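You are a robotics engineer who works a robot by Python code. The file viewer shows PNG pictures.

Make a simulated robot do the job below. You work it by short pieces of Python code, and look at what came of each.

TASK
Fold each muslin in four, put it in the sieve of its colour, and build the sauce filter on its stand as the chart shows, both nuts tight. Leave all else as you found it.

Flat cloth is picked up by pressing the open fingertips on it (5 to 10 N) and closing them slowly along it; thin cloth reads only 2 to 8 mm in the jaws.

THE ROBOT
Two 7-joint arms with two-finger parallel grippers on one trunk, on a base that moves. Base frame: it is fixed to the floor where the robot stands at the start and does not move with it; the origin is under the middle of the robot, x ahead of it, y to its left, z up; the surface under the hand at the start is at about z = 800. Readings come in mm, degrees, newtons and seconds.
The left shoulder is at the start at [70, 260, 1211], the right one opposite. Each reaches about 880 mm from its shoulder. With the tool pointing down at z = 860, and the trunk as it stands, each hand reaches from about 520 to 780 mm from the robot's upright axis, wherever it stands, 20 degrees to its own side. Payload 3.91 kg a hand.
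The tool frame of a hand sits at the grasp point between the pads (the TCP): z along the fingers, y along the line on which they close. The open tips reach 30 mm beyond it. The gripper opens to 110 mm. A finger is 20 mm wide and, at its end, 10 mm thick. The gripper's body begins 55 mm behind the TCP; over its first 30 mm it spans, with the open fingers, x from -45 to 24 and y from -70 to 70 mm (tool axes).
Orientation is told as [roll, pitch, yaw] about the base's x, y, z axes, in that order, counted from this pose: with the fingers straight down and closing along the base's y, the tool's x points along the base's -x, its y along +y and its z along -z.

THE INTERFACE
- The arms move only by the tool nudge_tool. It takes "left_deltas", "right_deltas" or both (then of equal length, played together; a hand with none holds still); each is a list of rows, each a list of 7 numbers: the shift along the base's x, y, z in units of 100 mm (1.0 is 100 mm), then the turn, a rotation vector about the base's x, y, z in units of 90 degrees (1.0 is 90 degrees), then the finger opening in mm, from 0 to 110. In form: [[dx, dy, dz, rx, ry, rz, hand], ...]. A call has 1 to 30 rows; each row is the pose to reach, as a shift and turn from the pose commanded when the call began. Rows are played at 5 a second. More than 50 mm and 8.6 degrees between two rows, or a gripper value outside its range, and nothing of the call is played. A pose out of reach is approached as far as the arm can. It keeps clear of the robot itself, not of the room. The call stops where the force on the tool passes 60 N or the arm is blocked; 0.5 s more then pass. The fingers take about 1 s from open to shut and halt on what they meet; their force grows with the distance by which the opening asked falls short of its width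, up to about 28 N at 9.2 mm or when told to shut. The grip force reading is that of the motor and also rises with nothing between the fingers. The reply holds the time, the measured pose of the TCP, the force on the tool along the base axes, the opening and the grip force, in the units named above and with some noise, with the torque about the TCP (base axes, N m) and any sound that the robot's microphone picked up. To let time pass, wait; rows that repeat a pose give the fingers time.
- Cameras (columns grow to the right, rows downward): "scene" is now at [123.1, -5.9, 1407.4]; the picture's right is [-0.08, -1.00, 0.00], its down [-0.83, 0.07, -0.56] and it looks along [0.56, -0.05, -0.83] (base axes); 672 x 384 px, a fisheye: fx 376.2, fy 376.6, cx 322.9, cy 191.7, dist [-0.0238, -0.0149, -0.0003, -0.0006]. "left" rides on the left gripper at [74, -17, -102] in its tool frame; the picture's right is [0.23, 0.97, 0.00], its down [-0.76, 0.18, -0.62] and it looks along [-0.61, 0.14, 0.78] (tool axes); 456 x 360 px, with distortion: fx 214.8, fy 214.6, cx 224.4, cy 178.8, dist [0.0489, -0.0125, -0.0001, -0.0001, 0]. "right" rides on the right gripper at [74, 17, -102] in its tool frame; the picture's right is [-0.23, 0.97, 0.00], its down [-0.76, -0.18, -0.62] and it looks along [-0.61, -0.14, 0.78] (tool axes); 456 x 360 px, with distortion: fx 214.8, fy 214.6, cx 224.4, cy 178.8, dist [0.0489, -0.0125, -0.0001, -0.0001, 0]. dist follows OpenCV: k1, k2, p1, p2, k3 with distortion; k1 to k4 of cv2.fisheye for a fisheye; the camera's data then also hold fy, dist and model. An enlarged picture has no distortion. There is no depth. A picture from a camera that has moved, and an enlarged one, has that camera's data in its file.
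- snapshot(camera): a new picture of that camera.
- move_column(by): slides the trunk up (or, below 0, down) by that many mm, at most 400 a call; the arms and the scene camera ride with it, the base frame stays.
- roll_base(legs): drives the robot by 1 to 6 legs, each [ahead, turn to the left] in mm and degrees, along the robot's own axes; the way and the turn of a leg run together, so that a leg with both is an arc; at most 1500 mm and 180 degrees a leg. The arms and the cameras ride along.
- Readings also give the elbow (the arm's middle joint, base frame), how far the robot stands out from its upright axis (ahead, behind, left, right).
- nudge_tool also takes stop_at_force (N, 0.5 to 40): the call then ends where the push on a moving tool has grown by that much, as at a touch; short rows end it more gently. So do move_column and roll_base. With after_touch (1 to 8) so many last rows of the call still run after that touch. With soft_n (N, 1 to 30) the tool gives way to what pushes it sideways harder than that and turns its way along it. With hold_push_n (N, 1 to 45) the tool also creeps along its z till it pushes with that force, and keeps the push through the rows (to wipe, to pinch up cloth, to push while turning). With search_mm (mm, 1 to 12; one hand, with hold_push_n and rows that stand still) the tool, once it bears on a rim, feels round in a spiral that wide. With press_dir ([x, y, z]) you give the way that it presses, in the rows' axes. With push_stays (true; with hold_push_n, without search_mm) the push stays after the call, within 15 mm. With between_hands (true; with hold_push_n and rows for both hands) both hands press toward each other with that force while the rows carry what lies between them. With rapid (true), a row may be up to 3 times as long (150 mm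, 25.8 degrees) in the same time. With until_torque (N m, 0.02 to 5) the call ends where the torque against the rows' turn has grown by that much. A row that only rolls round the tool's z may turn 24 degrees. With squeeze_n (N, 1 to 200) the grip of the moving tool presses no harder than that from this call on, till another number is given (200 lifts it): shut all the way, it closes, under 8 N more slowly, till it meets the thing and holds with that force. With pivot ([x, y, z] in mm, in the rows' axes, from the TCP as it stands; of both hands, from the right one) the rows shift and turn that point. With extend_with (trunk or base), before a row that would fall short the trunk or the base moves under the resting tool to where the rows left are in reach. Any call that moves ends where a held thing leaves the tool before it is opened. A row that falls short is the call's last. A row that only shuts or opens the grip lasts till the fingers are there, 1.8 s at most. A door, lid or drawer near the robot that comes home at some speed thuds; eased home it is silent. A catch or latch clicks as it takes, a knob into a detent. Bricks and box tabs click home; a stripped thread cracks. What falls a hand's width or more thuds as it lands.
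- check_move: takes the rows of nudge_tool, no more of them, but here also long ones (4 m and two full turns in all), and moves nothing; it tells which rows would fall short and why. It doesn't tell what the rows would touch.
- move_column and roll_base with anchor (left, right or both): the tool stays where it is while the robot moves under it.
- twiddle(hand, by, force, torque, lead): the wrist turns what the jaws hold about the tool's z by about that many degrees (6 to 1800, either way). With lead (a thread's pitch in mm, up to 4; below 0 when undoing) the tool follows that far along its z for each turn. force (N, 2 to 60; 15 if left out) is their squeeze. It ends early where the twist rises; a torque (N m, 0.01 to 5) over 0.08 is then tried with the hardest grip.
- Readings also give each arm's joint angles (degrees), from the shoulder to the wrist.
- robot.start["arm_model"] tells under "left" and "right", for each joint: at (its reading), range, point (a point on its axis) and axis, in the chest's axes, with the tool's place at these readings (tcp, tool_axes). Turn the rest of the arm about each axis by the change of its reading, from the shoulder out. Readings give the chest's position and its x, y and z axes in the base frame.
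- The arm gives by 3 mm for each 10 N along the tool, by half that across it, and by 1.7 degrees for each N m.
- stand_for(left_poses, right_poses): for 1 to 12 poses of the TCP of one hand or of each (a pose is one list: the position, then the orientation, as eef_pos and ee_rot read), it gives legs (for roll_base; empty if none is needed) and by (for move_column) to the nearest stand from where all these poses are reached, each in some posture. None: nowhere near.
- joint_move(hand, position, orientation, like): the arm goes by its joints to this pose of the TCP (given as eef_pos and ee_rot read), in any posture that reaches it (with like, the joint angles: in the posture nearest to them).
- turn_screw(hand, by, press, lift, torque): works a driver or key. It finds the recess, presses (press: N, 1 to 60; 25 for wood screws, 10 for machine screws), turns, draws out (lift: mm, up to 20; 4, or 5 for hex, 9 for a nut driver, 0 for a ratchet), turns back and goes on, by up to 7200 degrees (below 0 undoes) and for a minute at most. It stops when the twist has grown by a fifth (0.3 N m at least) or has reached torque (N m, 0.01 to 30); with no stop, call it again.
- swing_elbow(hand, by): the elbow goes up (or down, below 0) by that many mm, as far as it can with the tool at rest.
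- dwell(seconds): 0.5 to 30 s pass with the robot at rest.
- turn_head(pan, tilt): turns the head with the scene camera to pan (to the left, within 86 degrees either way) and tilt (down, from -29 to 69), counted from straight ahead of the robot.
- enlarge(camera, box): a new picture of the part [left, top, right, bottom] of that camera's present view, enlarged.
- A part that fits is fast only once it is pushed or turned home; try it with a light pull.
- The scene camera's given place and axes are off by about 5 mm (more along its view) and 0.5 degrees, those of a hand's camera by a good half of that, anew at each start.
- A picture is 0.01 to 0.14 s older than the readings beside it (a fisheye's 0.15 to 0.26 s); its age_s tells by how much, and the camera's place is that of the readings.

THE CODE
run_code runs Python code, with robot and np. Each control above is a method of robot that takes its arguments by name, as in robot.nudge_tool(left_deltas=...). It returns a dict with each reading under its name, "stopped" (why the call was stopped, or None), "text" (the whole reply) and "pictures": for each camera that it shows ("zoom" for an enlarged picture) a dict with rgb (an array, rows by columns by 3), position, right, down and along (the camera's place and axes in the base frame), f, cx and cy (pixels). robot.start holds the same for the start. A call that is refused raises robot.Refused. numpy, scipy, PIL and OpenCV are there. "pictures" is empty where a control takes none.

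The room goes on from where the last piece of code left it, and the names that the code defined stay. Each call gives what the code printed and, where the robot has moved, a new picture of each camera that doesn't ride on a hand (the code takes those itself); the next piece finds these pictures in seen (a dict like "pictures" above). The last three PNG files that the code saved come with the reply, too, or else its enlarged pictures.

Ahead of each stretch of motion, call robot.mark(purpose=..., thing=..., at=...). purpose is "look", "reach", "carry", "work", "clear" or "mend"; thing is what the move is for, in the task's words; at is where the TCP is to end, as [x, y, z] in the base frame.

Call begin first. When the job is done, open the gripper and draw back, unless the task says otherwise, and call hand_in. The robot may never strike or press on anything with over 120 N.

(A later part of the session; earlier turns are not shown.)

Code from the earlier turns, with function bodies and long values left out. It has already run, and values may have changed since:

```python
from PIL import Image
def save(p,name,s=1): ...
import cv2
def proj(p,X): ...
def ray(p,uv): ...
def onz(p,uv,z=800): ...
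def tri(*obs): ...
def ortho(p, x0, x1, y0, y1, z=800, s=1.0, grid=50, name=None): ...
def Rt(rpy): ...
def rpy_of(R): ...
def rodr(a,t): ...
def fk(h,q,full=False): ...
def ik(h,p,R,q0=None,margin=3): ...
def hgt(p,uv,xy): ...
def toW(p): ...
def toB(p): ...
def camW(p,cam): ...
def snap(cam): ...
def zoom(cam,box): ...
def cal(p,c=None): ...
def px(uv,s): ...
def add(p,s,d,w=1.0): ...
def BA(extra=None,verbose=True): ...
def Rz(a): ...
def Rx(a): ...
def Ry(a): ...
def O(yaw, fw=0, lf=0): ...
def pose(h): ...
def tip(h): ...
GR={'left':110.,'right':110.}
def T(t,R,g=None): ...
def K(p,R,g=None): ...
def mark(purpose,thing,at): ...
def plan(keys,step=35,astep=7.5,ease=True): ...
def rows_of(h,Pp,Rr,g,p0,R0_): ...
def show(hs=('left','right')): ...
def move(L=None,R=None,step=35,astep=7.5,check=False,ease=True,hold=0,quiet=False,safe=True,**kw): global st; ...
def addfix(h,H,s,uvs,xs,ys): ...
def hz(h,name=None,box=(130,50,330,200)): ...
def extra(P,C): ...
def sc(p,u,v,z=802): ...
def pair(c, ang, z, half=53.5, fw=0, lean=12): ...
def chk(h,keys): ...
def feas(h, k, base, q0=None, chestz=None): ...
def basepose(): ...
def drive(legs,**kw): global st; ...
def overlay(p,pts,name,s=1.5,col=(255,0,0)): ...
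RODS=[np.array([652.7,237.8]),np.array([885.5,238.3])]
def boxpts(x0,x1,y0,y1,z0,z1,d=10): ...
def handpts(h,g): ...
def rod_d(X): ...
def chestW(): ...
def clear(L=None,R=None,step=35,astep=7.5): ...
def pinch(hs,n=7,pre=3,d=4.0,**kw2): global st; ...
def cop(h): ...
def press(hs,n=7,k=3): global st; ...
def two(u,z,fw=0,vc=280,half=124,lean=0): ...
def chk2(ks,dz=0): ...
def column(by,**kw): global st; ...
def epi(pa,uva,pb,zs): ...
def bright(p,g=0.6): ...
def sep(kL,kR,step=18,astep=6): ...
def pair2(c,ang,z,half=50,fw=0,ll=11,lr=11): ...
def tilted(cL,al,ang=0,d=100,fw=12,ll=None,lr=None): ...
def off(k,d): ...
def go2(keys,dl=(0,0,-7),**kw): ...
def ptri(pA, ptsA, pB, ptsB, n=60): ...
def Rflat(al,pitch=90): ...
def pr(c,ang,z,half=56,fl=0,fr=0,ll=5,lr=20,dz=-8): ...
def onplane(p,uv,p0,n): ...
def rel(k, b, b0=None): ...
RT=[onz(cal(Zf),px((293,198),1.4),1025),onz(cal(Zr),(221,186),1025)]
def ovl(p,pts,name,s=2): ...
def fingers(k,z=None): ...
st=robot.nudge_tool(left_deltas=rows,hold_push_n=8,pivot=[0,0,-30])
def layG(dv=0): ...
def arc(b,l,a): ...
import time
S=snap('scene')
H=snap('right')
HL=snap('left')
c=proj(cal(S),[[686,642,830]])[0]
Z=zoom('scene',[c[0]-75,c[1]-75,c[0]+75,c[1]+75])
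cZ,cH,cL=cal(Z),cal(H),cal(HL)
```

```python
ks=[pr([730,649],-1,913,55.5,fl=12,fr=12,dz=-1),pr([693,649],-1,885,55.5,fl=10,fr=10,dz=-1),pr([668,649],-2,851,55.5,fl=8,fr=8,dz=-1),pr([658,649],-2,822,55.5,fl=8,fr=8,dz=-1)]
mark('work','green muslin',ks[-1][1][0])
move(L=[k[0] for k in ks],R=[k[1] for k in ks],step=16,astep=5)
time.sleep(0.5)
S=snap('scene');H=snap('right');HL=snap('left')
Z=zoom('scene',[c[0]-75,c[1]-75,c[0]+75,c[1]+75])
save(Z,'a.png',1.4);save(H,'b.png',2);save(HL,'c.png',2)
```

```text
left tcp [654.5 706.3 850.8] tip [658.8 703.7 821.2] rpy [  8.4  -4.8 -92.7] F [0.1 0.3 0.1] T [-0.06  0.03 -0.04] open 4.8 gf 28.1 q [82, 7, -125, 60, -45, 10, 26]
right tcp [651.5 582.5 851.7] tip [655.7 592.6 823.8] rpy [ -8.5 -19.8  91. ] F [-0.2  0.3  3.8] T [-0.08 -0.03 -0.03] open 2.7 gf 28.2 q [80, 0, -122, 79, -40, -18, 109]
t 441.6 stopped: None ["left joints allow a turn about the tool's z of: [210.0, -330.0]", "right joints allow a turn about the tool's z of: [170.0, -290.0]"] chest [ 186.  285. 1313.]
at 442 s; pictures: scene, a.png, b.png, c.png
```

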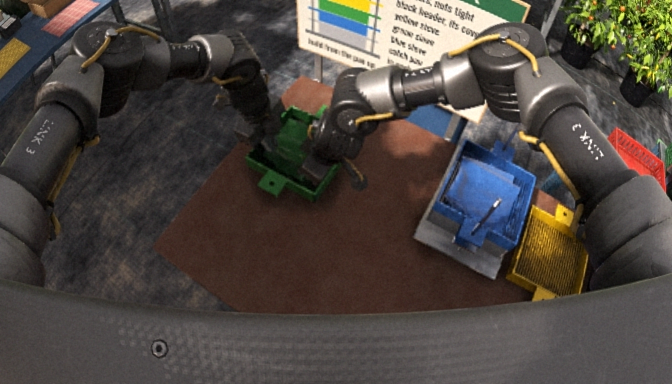

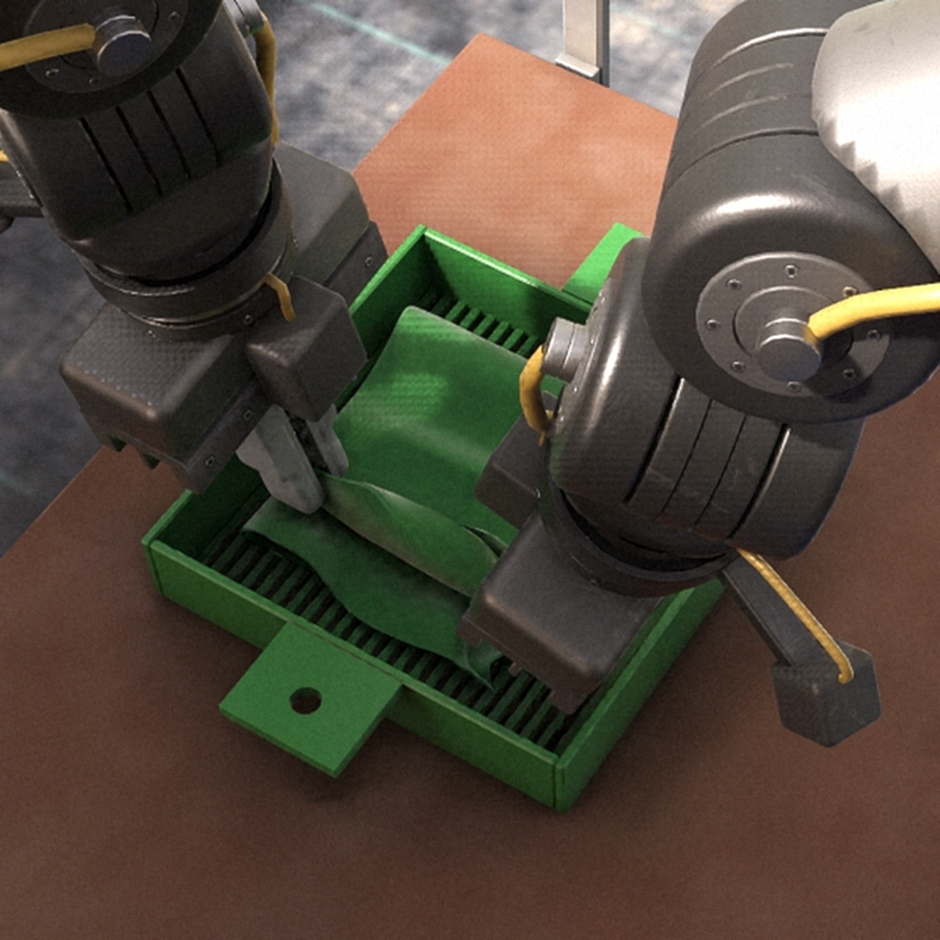

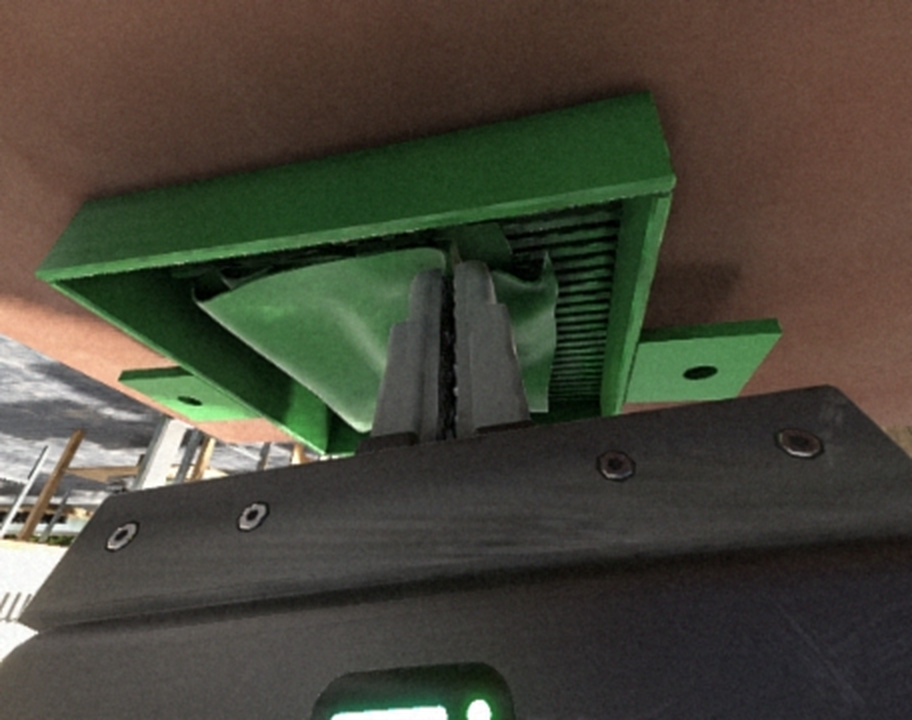

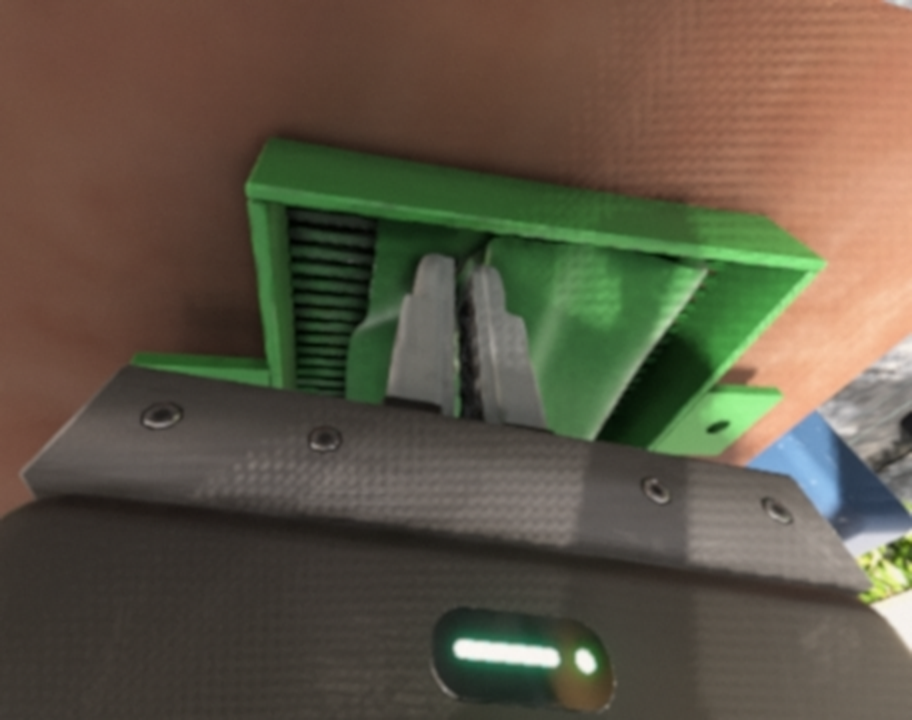

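```python
kL,kR=pr([658,649],-2,823,55.5,fl=8,fr=8,dz=-2)
def wg(k,g): return (k[0],k[1],g)
L=[wg(off(kL,[-1,0,0]),14),wg(off(kL,[-7,0,1]),16),wg(off(kL,[-17,0,4]),16),wg(off(kL,[-22,0,25]),16),wg(off(kL,[-22,0,55]),16)]
R=[wg(off(kR,[-1,0,1]),14),wg(off(kR,[-7,0,2]),16),wg(off(kR,[-17,0,5]),16),wg(off(kR,[-22,0,25]),16),wg(off(kR,[-22,0,55]),16)]
mark('clear','green muslin',R[-1][0])
move(L=L[:1],R=R[:1],step=5,ease=False,hold=1,quiet=True)
move(L=L[1:],R=R[1:],step=9,astep=5)
time.sleep(0.5)
S=snap('scene');H=snap('right');HL=snap('left')
Z=zoom('scene',[c[0]-75,c[1]-75,c[0]+75,c[1]+75])
save(Z,'a.png',1.4);save(H,'b.png',2);save(HL,'c.png',2)
```

```text
left tcp [634.  707.1 906. ] tip [638.  704.4 876.4] rpy [  7.9  -5.  -92.7] F [ 0.1  0.3 -0.2] T [-0.04  0.02 -0.01] open 15.8 gf 0.0 q [89, 13, -122, 74, -48, 8, 31]
right tcp [629.1 583.6 906.6] tip [633.3 593.8 878.7] rpy [ -8.4 -19.8  90.9] F [-0.3  0.3  0.9] T [-0.08 -0.02 -0.03] open 16.8 gf 0.1 q [86, 1, -119, 88, -47, -20, 117]
t 444.5 stopped: None ["left joints allow a turn about the tool's z of: [210.0, -160.0]", "right joints allow a turn about the tool's z of: [80.0, -300.0]"] chest [ 186.  286. 1313.]
at 445 s; pictures: scene, a.png, b.png, c.png
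```

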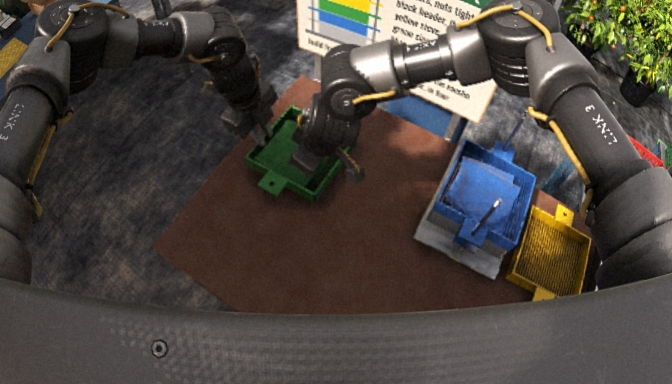

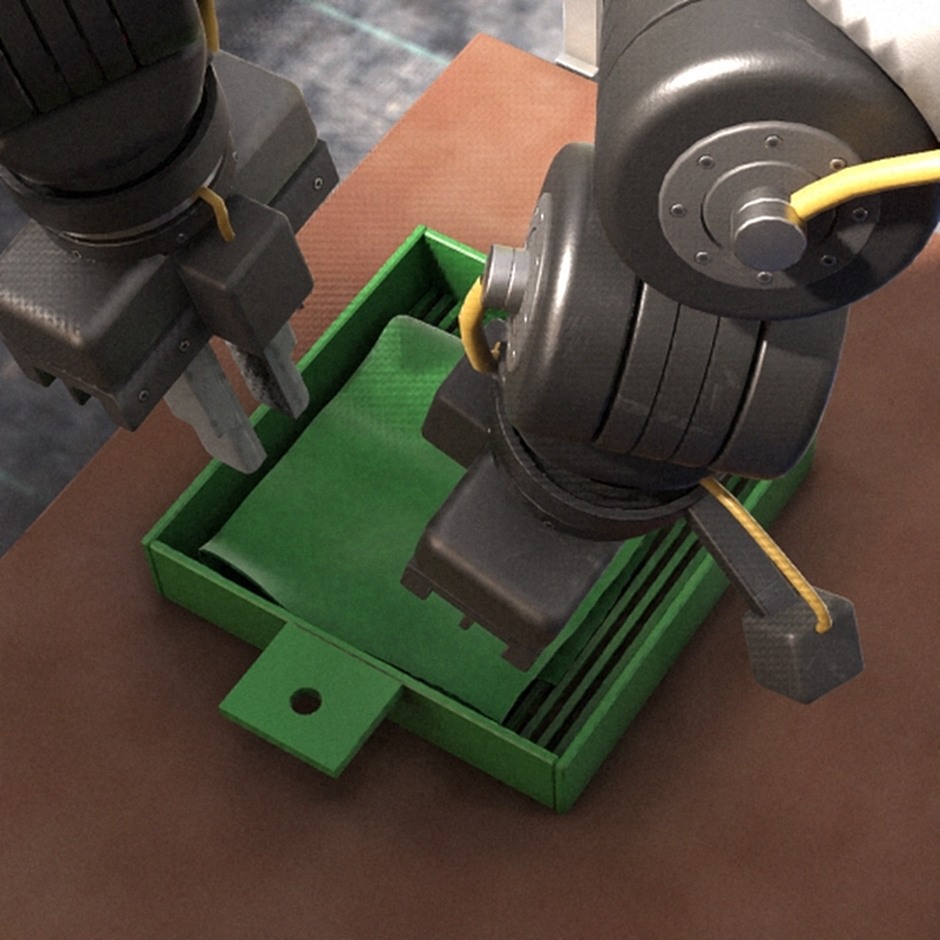

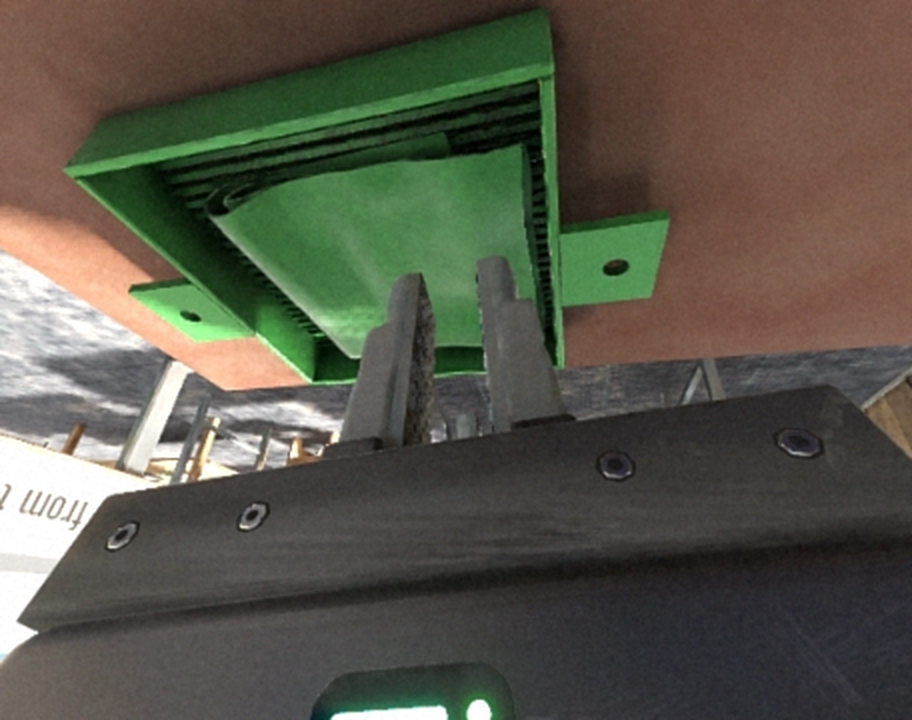

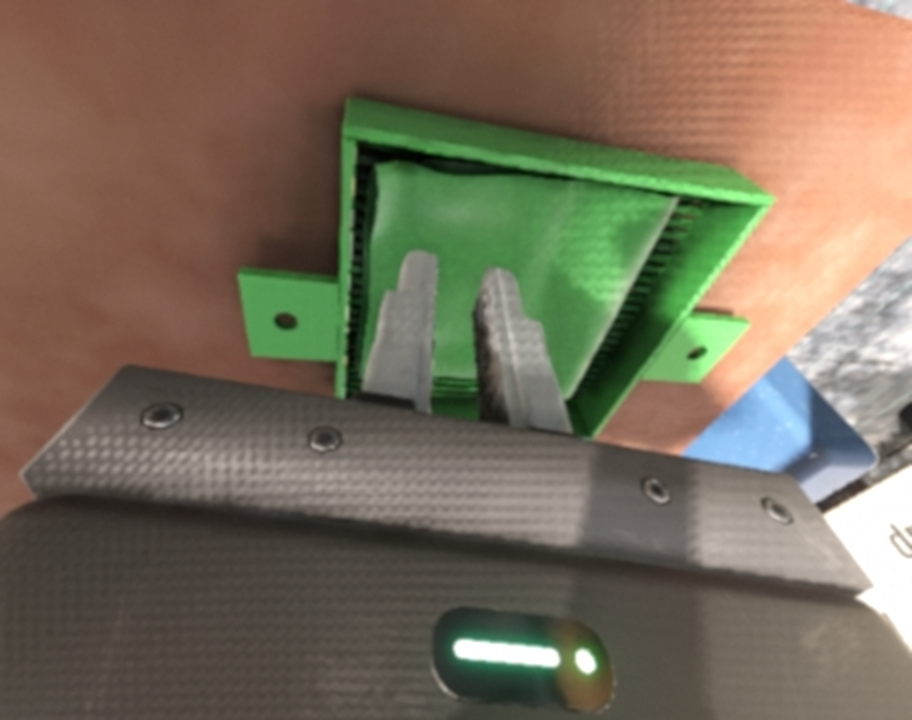

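```python
cZ,cH,cL=cal(Z),cal(H),cal(HL)
print('top fold corner',tri((cZ,px((200,548),1.4)),(cL,px((375,163),2))))
print('top R corner',tri((cZ,px((503,722),1.4)),(cH,px((522,146),2))))
print('lower R',onz(cH,px((445,131),2),807))
print('far left',tri((cZ,px((392,318),1.4)),(cL,px((678,198),2))))
print('far right',onz(cH,px((207,212),2),815))
Z1=zoom('right',[90,50,290,130]);save(Z1,'a.png',1.4)
Z2=zoom('left',[160,55,360,135]);save(Z2,'b.png',1.4)
ortho(cH,590,790,540,740,z=812,s=4,grid=25,name='c.png')
```

```text
top fold corner (array([610.6, 719.8, 823.7]), [2.1, 2.1])
top R corner (array([608.3, 582.8, 824. ]), [0.7, 0.7])
lower R [638.54197674 582.20685478 807.        ]
far left (array([746.4, 723.7, 818.7]), [0.8, 0.8])
far right [757.57014376 593.35895672 815.        ]
at 445 s; pictures: a.png, b.png, c.png
```

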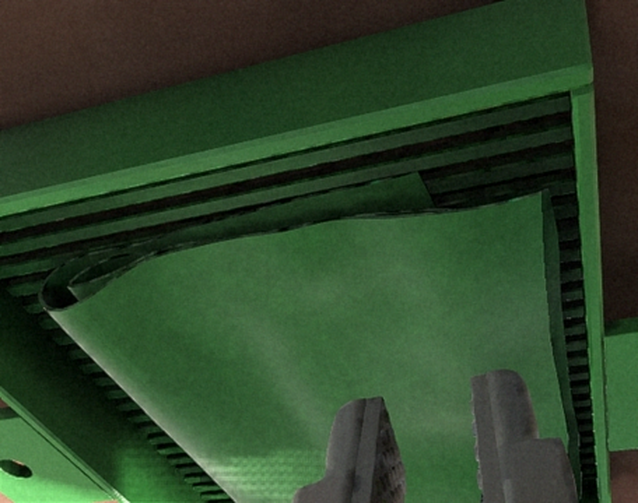

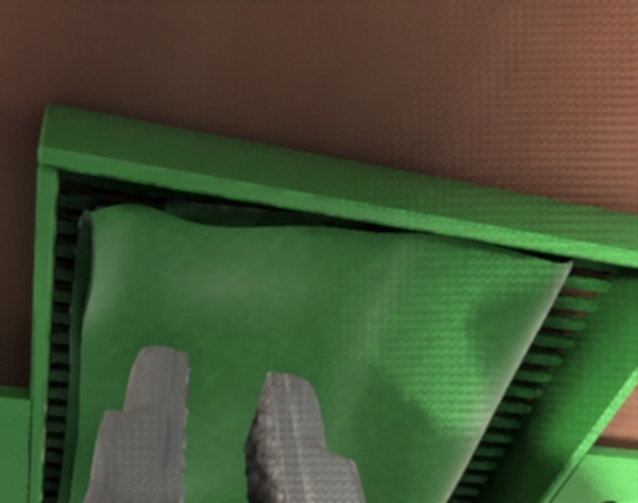

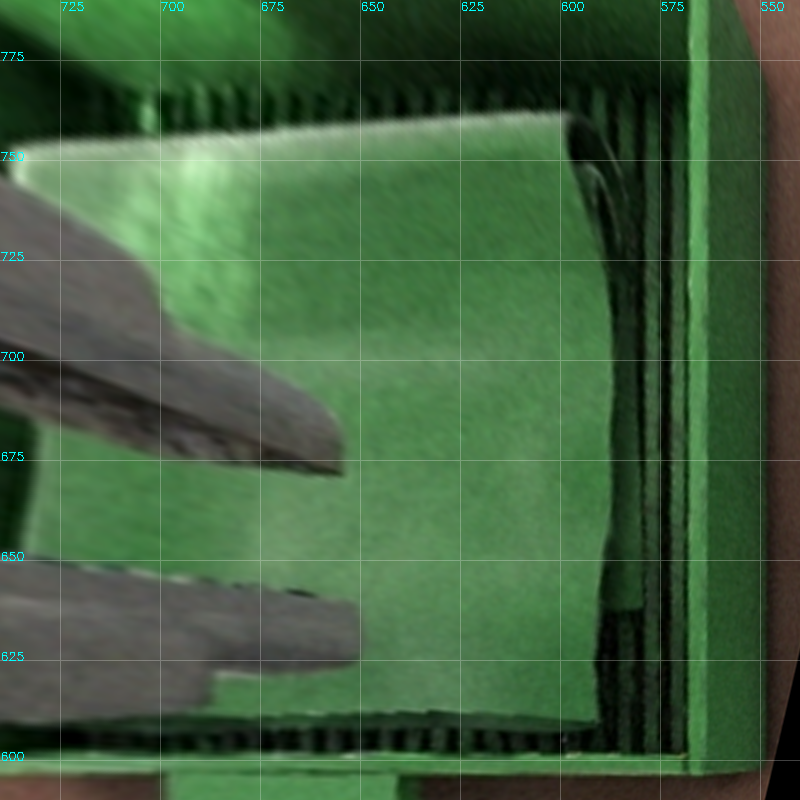

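```python
def zc(cam,p,X,r=20):
    c=proj(cal(p),[X])[0];return zoom(cam,[c[0]-r,c[1]-r,c[0]+r,c[1]+r])
def tile(ps,name,n=320,cols=3):
    ims=[np.array(Image.fromarray(p['rgb']).resize((n,n),Image.LANCZOS)) for p in ps]
    while len(ims)%cols: ims.append(np.zeros((n,n,3),np.uint8))
    save(np.vstack([np.hstack(ims[i:i+cols]) for i in range(0,len(ims),cols)]),name)
def dark(p,X,rad=6.2,thr=.5):
    # centre of a dark hole near X
    q=cal(p);c=proj(q,[X])[0];d=np.linalg.norm(np.array(X)-q['position']);rp=rad*q['f']/d
    g=cv2.GaussianBlur(p['rgb'].astype(np.float32).max(2),(0,0),1.2)
    yy,xx=np.mgrid[:g.shape[0],:g.shape[1]];m=np.hypot(xx-c[0],yy-c[1])<2.2*rp
    lo,hi=np.percentile(g[m],3),np.percentile(g[m],75);b=(g<lo+thr*(hi-lo))&m
    from scipy import ndimage as ni
    lab,n=ni.label(b);i=1+np.argmax(ni.sum(b,lab,range(1,n+1)));b=ni.binary_fill_holes(lab==i)
    return np.array([xx[b].mean(),yy[b].mean()])
hf,hr=[572.4,643.2,835],[801.4,642,835]
zs=[zc('right',H,hf),zc('left',HL,hf),zc('scene',S,hf,12),zc('right',H,hr),zc('left',HL,hr)]
tile(zs,'a.png');print([z['rgb'].shape for z in zs])
cs=[dark(z,X) for z,X in zip(zs,[hf]*3+[hr]*2)]
print([onz(cal(z),c_,835).round(1) for z,c_ in zip(zs,cs)])
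print(tri(*[(cal(z),c_) for z,c_ in zip(zs[:3],cs[:3])]),tri(*[(cal(z),c_) for z,c_ in zip(zs[3:],cs[3:])]))
for zt in (1080,1130,1170):
    k=T([440,610,zt],Rz(35)@O(-90,0,-50),70);print(zt,chk('left',[k]))
print(RODS,RT)
```

```text
[(360, 456, 3), (360, 456, 3), (672, 672, 3), (360, 456, 3), (360, 456, 3)]
[array([573.3, 643.6, 835. ]), array([572.2, 644.2, 835. ]), array([573.4, 641.7, 835. ]), array([802.8, 643.3, 835. ]), array([803.4, 642.9, 835. ])]
(array([573.1, 643. , 834.6]), [0.8, 1.2, 1.3]) (array([802.8, 643.2, 835.2]), [0.2, 0.2])
1080 every row is in reach
1130 every row is in reach
1170 every row is in reach
[array([652.1, 238.1]), array([882.2, 237.9])] [array([ 652.17978223,  238.35236938, 1025.        ]), array([ 883.61602976,  238.00691831, 1025.        ])]
at 445 s; pictures: scene, a.png
```

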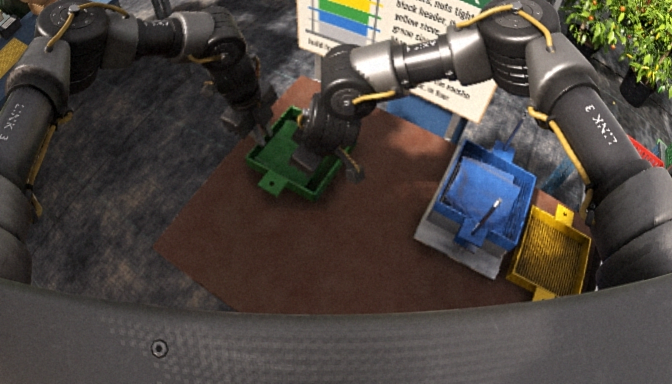

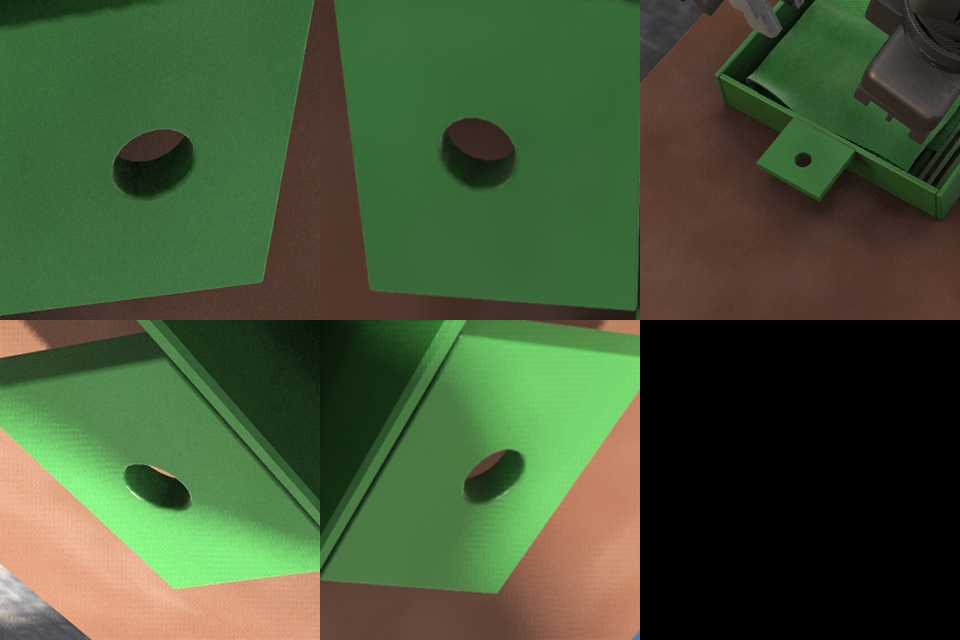

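```python
gc=np.array([687.9,643.1]);RG=O(179.9)
L=[T([600,715,950],O(-85,4,-10),30),T([440,610,1150],Rz(35)@O(-90,0,-55),70)]
R=[T([660,562,885],O(125,4,10),16),T([gc[0],gc[1]-89.7,858],RG,16)]
mark('reach','green sieve',[gc[0],gc[1]-89.7,847])
move(L=L,R=R,step=35)
time.sleep(0.5)
H=snap('right');HL=snap('left');S=snap('scene')
w=np.array([[u,gc[1]+s*d,835] for u in np.linspace(600,776,9) for d in (87.8,91.5) for s in (1,-1)])
ovl(H,w,'a.png',2);ovl(HL,np.array(RT),'b.png',2)
```

```text
left tcp [ 425.6  630.4 1167.2] tip [ 439.7  610.4 1149.9] rpy [ -0.3 -54.7 -54.6] F [-0.   0.4  0. ] T [-0.02  0.   -0.01] open 70.8 gf 0.0 q [96, 66, -96, 138, -34, 13, 83]
right tcp [688.4 553.8 888.5] tip [688.4 553.9 858.5] rpy [ -0.2   0.1 179.8] F [0.3 0.1 0.6] T [-0.01  0.04  0.01] open 16.8 gf 0.1 q [87, -6, -126, 63, -56, 12, 16]
t 448.4 stopped: None ["left joints allow a turn about the tool's z of: [250.0, -90.0]", "right joints allow a turn about the tool's z of: [180.0, -200.0]"] chest [ 186.  286. 1313.]
at 448 s; pictures: scene, a.png, b.png
```

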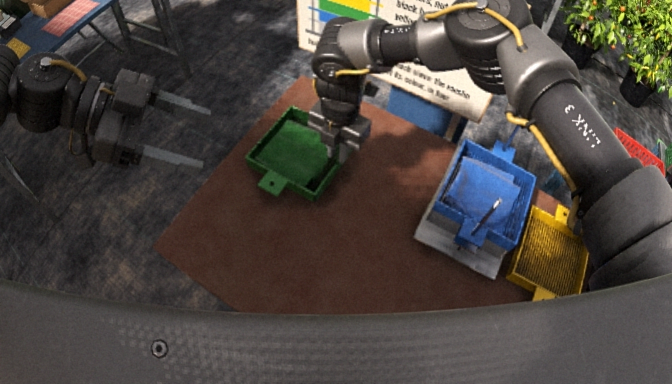

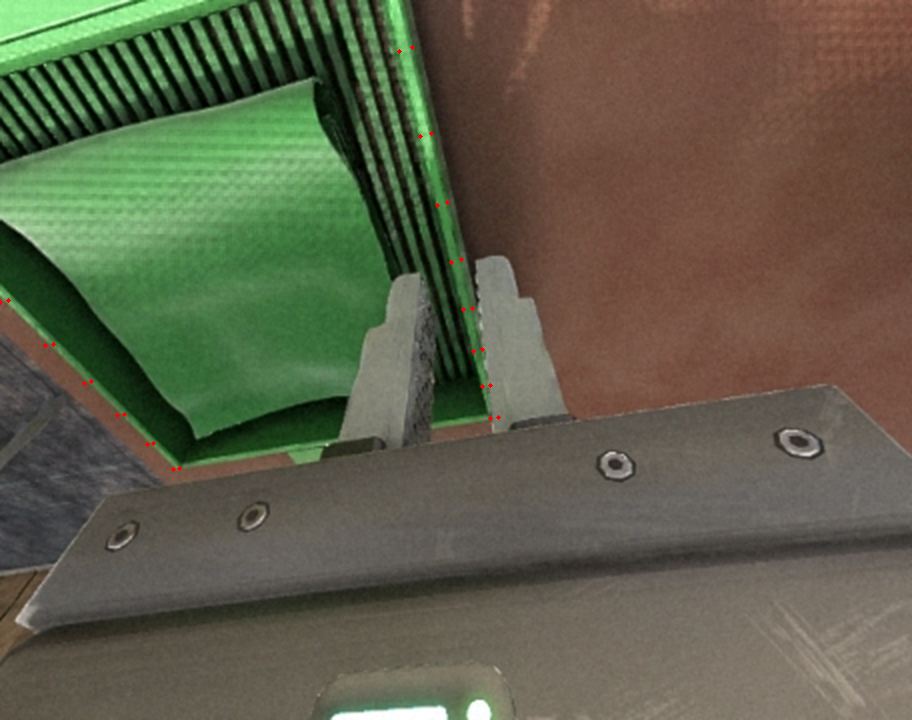

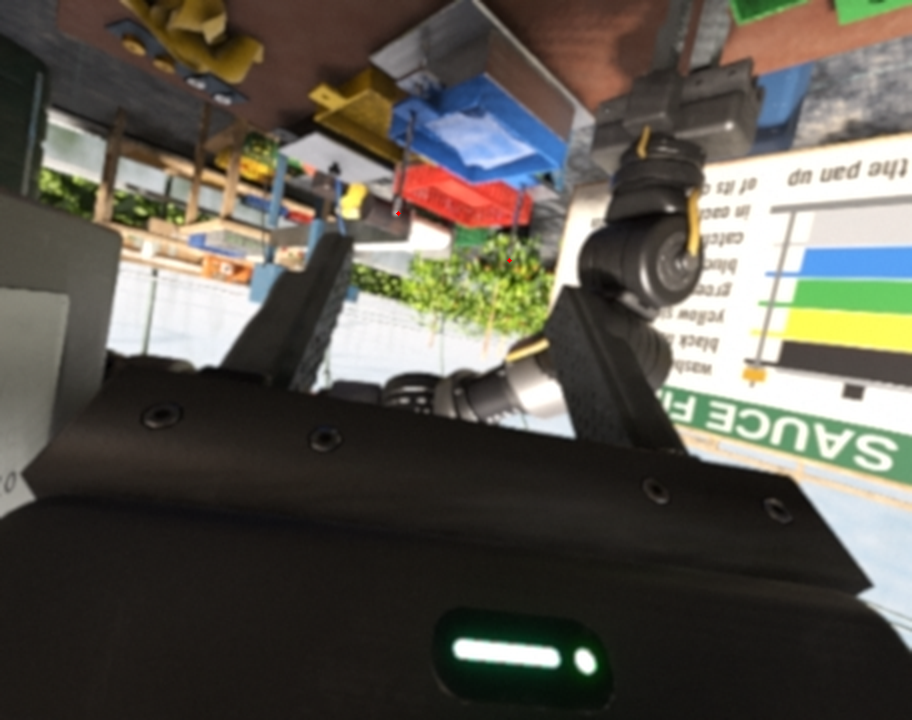

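```python
zs=[zc('scene',S,RT[0],12),zc('left',HL,RT[0],10),zc('scene',S,RT[1],12),zc('left',HL,RT[1],10)]
ims=[]
for z,X in zip(zs,[RT[0],RT[0],RT[1],RT[1]]):
    q=cal(z);c_=proj(q,[X])[0];im=z['rgb'].copy()
    a=np.linspace(0,2*np.pi,13)[:-1]
    for p_ in proj(q,X+np.c_[4*np.cos(a),4*np.sin(a),0*a]): im[int(round(p_[1])),int(round(p_[0]))]=(255,0,0)
    x0,y0=int(c_[0])-40,int(c_[1])-40;ims.append({'rgb':im[y0:y0+80,x0:x0+80]});print(c_,z['f'])
tile(ims,'a.png',400,2)
RZ=zs
k=T([gc[0],gc[1]-89.7,816],RG,16)
move(R=[k],step=14)
move(R=[wg(k,0)],ease=False,hold=1)
```

```text
[332.93512952 334.81093504] 2506.8
[227.32661892 178.21680944] 3466.1
[331.0993873  338.58901537] 2506.8
[228.11519684 179.63842441] 3466.1
right tcp [687.4 552.7 845.7] tip [687.4 552.8 815.7] rpy [ -0.2   0.  179.9] F [0.4 0.1 0.7] T [-0.03  0.04  0.01] open 16.8 gf 0.0 q [80, -7, -125, 56, -56, 10, 10]
t 449.8 stopped: None ["right joints allow a turn about the tool's z of: [260.0, -200.0]"] chest [ 186.  286. 1313.]
right tcp [688.1 553.9 846.2] tip [687.9 553.9 816.2] rpy [  0.1  -0.5 179.9] F [ 0.4 -0.2  1. ] T [ 0.02  0.06 -0.01] open 3.6 gf 27.9 q [80, -8, -126, 54, -56, 12, 10]
t 450.4 stopped: None ["right joints allow a turn about the tool's z of: [260.0, -190.0]"] chest [ 186.  286. 1313.]
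at 450 s; pictures: scene, a.png
```

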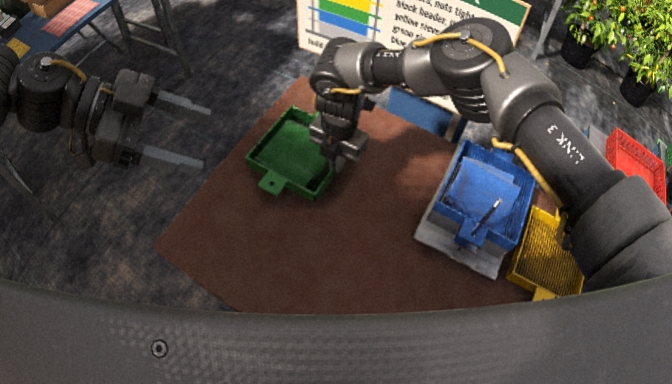

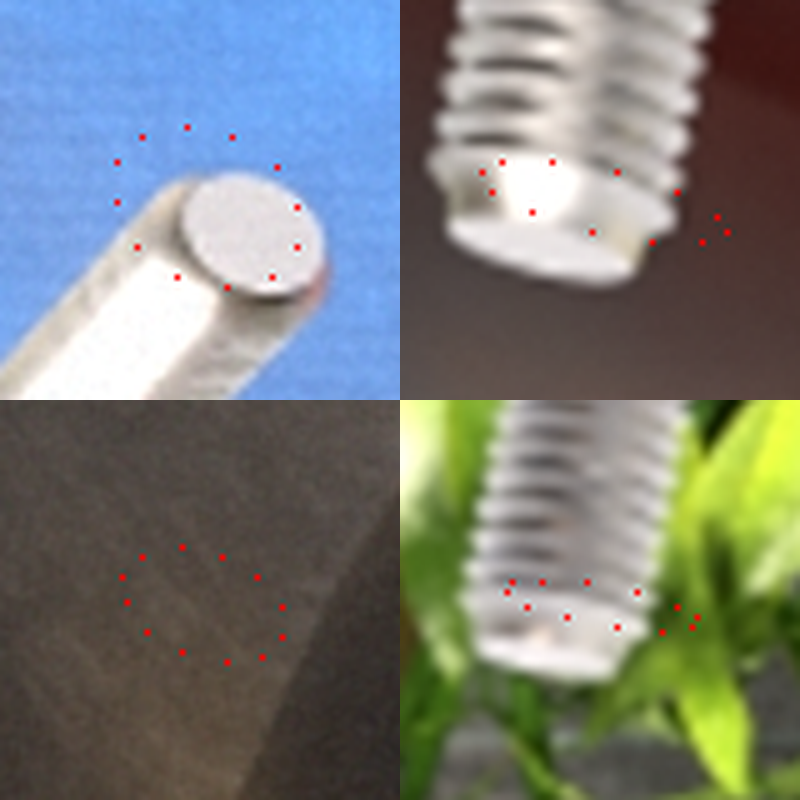

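```python
f0,e=tri((cal(RZ[0]),[342.3,340.3]),(cal(RZ[1]),[215.1,187.5]));print(f0,e)
print('scene on 1026',onz(cal(RZ[0]),[342.3,340.3],1026),'rear on v',onplane(cal(RZ[3]),[216.5,190.9],[0,f0[1],0],[0,1,0]))
gp,gR=pose('right');HOL=(np.array([[573.0,643.2,835],[802.8,643.0,835]])-gp)@gR;print(HOL)
tgt=np.array([766.6,236.8])
ks=[T([688,553,880],O(180),0),T([715,470,985],O(180),0),T([745,330,1040],O(180),0),T([tgt[0],tgt[1]-89.3,1040],O(180),0),T([tgt[0],tgt[1]-89.3,1020],O(180),0)]
clear(R=ks);move(R=ks,check=True)
print(chk('right',[T([tgt[0],tgt[1]-89.3,z],O(180)) for z in (1020,980,940,908)]))
```

```text
[ 651.1  236.6 1026.5] [0.3, 0.3]
scene on 1026 [ 651.11936378  236.4114113  1026.        ] rear on v [ 882.34302863  236.6        1027.70182806]
[[-115.1670616   -89.1121632    12.04996257]
 [ 114.62418738  -89.30973965   10.04425683]]
right rod-hand 91 (row 11) rod-arm 192 (row 0) zmin 835 ikerr 0.0 [ 114.   61. -124.  119.  -73.    4.   -4.]
17 rows: every row is in reach
every row is in reach
at 450 s; pictures: scene
```

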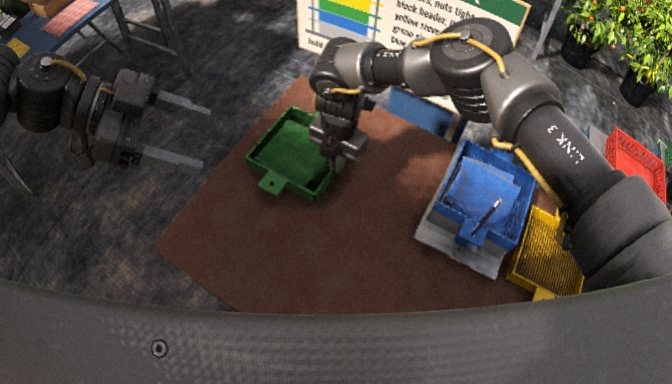

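```python
RT2=[np.array([651.1,236.6,1026.5]),np.array([882.3,236.6,1026.8])];tgt=np.array([766.7,236.6])
ks=[T([690,550,875],O(179.9),0),T([725,475,985],O(179.9),0),T([762,355,1046],O(179.9),0),T([766.7,215,1046],O(179.9),0),T([766.5,147.4,1024],O(179.9),0)]
mark('carry','green sieve',[766.5,147.4,938])
move(R=ks,step=30)
time.sleep(0.7)
H=snap('right');HL=snap('left');S=snap('scene')
zs=[zc('scene',S,RT2[0]+[0,0,8],12),zc('left',HL,RT2[0]+[0,0,8],14),zc('scene',S,RT2[1]+[0,0,8],12),zc('left',HL,RT2[1]+[0,0,8],14)]
tile([{'rgb':z['rgb'][z['rgb'].shape[0]//2-150:z['rgb'].shape[0]//2+150,z['rgb'].shape[1]//2-150:z['rgb'].shape[1]//2+150]} for z in zs],'a.png',450,2)
save(HL,'b.png',2);save(H,'c.png',2)
```

```text
right tcp [ 766.6  147.4 1053.7] tip [ 766.7  147.2 1023.7] rpy [  0.4   0.2 179.9] F [-0.2  0.3 -1.5] T [-0.2  -0.01  0.02] open 3.6 gf 28.1 q [115, 61, -125, 120, -74, 4, -3]
t 455.0 stopped: None ["right joints allow a turn about the tool's z of: [170.0, -170.0]"] chest [ 186.  286. 1312.]
at 455 s; pictures: scene, a.png, b.png, c.png
```

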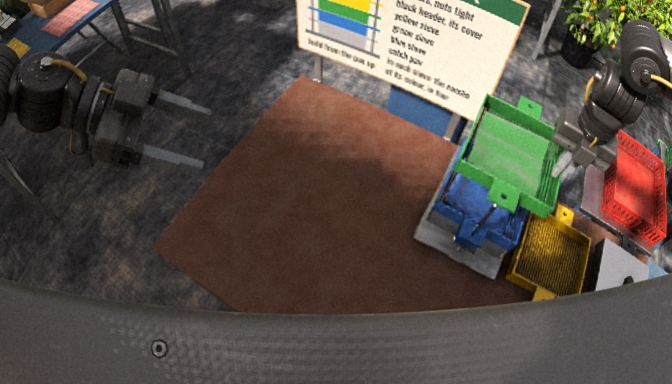

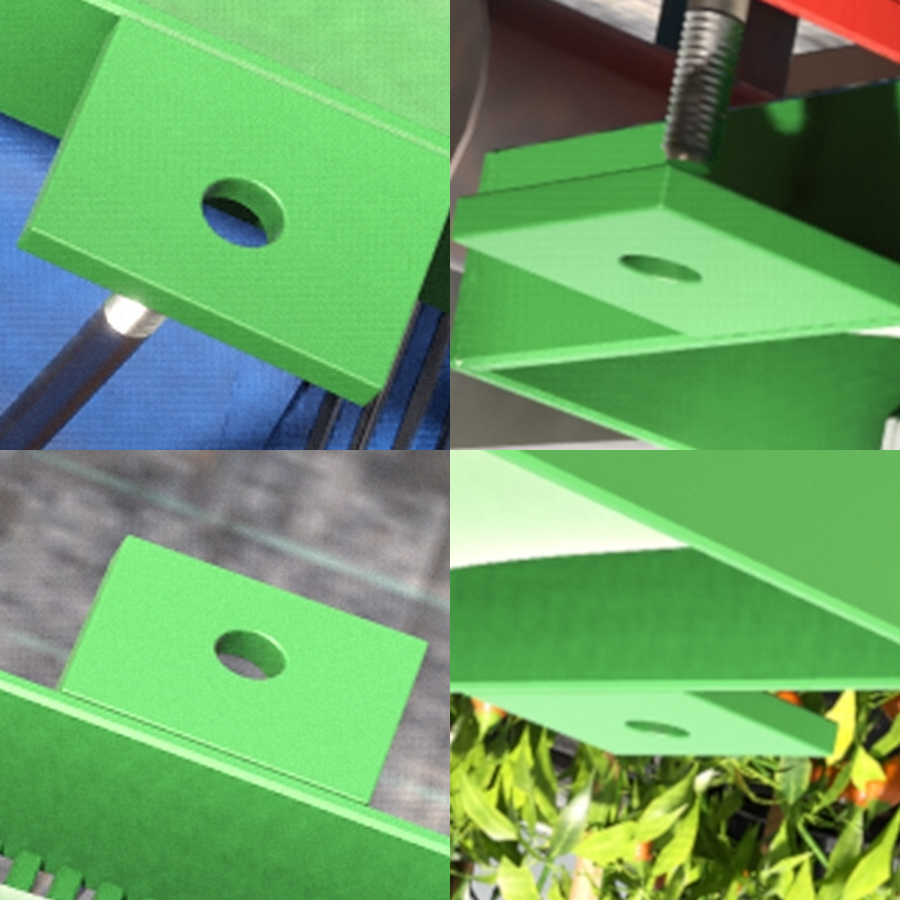

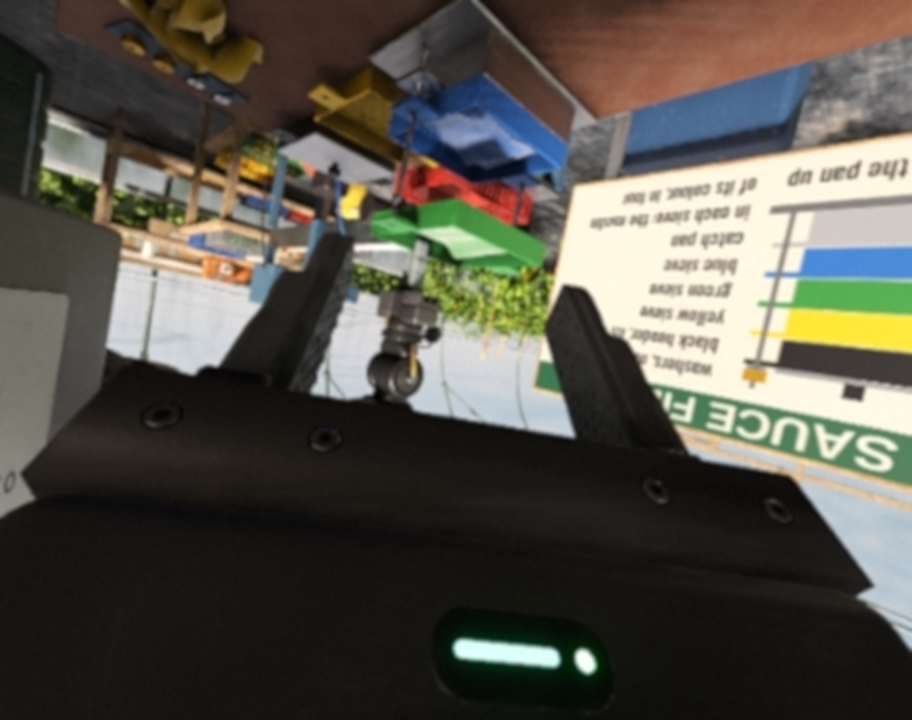

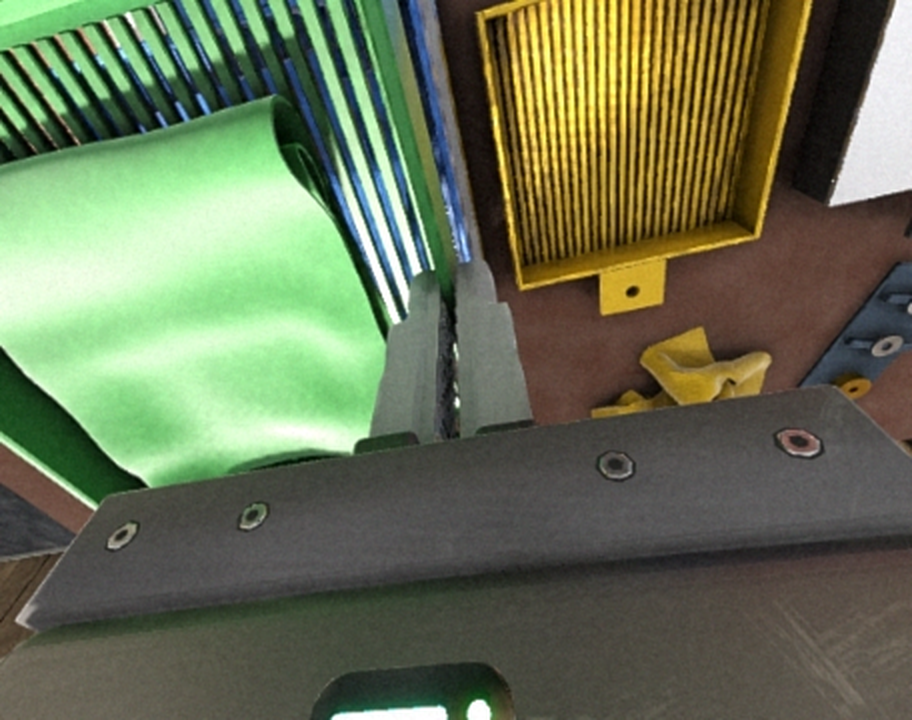

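```python
def un(z,xy,i,n=450,h=150,cols=2):
    x=xy[0]-(i%cols)*n;y=xy[1]-(i//cols)*n;s=n/(2*h)
    return np.array([z['rgb'].shape[1]//2-h+(x+.5)/s-.5,z['rgb'].shape[0]//2-h+(y+.5)/s-.5])
pts=[(243,212.5),(660,268),(250.5,654),(657,728)]
o=[(cal(z),un(z,p_,i)) for i,(z,p_) in enumerate(zip(zs,pts))]
a,b=tri(o[0],o[1]),tri(o[2],o[3]);print(a,b)
print('pred',HOL@pose('right')[1].T+pose('right')[0])
print('rear on z',onz(*o[2],a[0][2]),onz(*o[2],a[0][2]-1.5))
Hy=H;Sy=S
```

```text
(array([ 650. ,  236. , 1040.7]), [0.3, 0.3]) (array([ 880.6,  235.8, 1044. ]), [0.9, 0.9])
pred [[ 651.59878032  236.62316374 1040.62628501]
 [ 881.38165239  236.43369087 1043.43267148]]
rear on z [ 883.57123336  234.6973842  1040.7       ] [ 885.52101888  234.35413589 1039.2       ]
at 455 s; pictures: none, as the robot has not moved
```

```python
RGs=O(179.9,-0.6)
def kz(z,g=0): return T([767.7,148.0,z],RGs,g)
move(R=[kz(1019),kz(998)],step=5,ease=False,stop_at_force=5)
if not st['stopped']:
    move(R=[kz(924)],step=20)
    move(R=[kz(904)],step=4,ease=False,stop_at_force=4)
time.sleep(0.5)
H=snap('right');HL=snap('left');S=snap('scene')
c2=proj(cal(S),[[767,237,920]])[0];Z=zoom('scene',[c2[0]-80,c2[1]-80,c2[0]+80,c2[1]+80]);save(Z,'a.png',1.3)
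c3=proj(cal(HL),[[767,237,920]])[0];ZL=zoom('left',[c3[0]-65,c3[1]-50,c3[0]+65,c3[1]+50]);save(ZL['rgb'][::-1,::-1],'b.png',2)
```

```text
right tcp [ 768.5  147.3 1027.6] tip [768.2 147.4 997.6] rpy [ -0.2  -0.6 179.9] F [-0.  -0.2 -1.8] T [-0.17  0.    0.01] open 3.6 gf 28.1 q [111, 61, -125, 117, -71, 2, -5]
t 456.9 stopped: None ["right joints allow a turn about the tool's z of: [170.0, -170.0]"] chest [ 186.  285. 1312.]
right tcp [767.9 147.8 954.2] tip [767.6 147.9 924.2] rpy [ -0.2  -0.6 179.9] F [ 0.1  0.  -1.5] T [-0.19  0.03  0.  ] open 3.6 gf 28.4 q [98, 60, -124, 112, -64, -5, -8]
t 458.3 stopped: None ["right joints allow a turn about the tool's z of: [180.0, -160.0]"] chest [ 186.  286. 1313.]
right tcp [767.6 148.8 942.4] tip [767.3 148.9 912.4] rpy [ -0.2  -0.5 179.9] F [ 0.6 -0.1 -1.3] T [-0.12  0.04  0.  ] open 3.6 gf 27.3 q [96, 59, -124, 111, -62, -6, -9]
t 460.0 stopped: stopped in row 6 (right hand): the force on the tool changed by as much as was asked; the commanded pose now lies on the row's line, as far along as the tool got ["right joints allow a turn about the tool's z of: [180.0, -160.0]", "stopped in row 6 (right hand): the force on the tool changed by as much as was asked; the commanded pose now lies on the row's line, as far along as the tool got"] chest [ 186.  285. 1313.]
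at 460 s; pictures: scene, a.png, b.png
```

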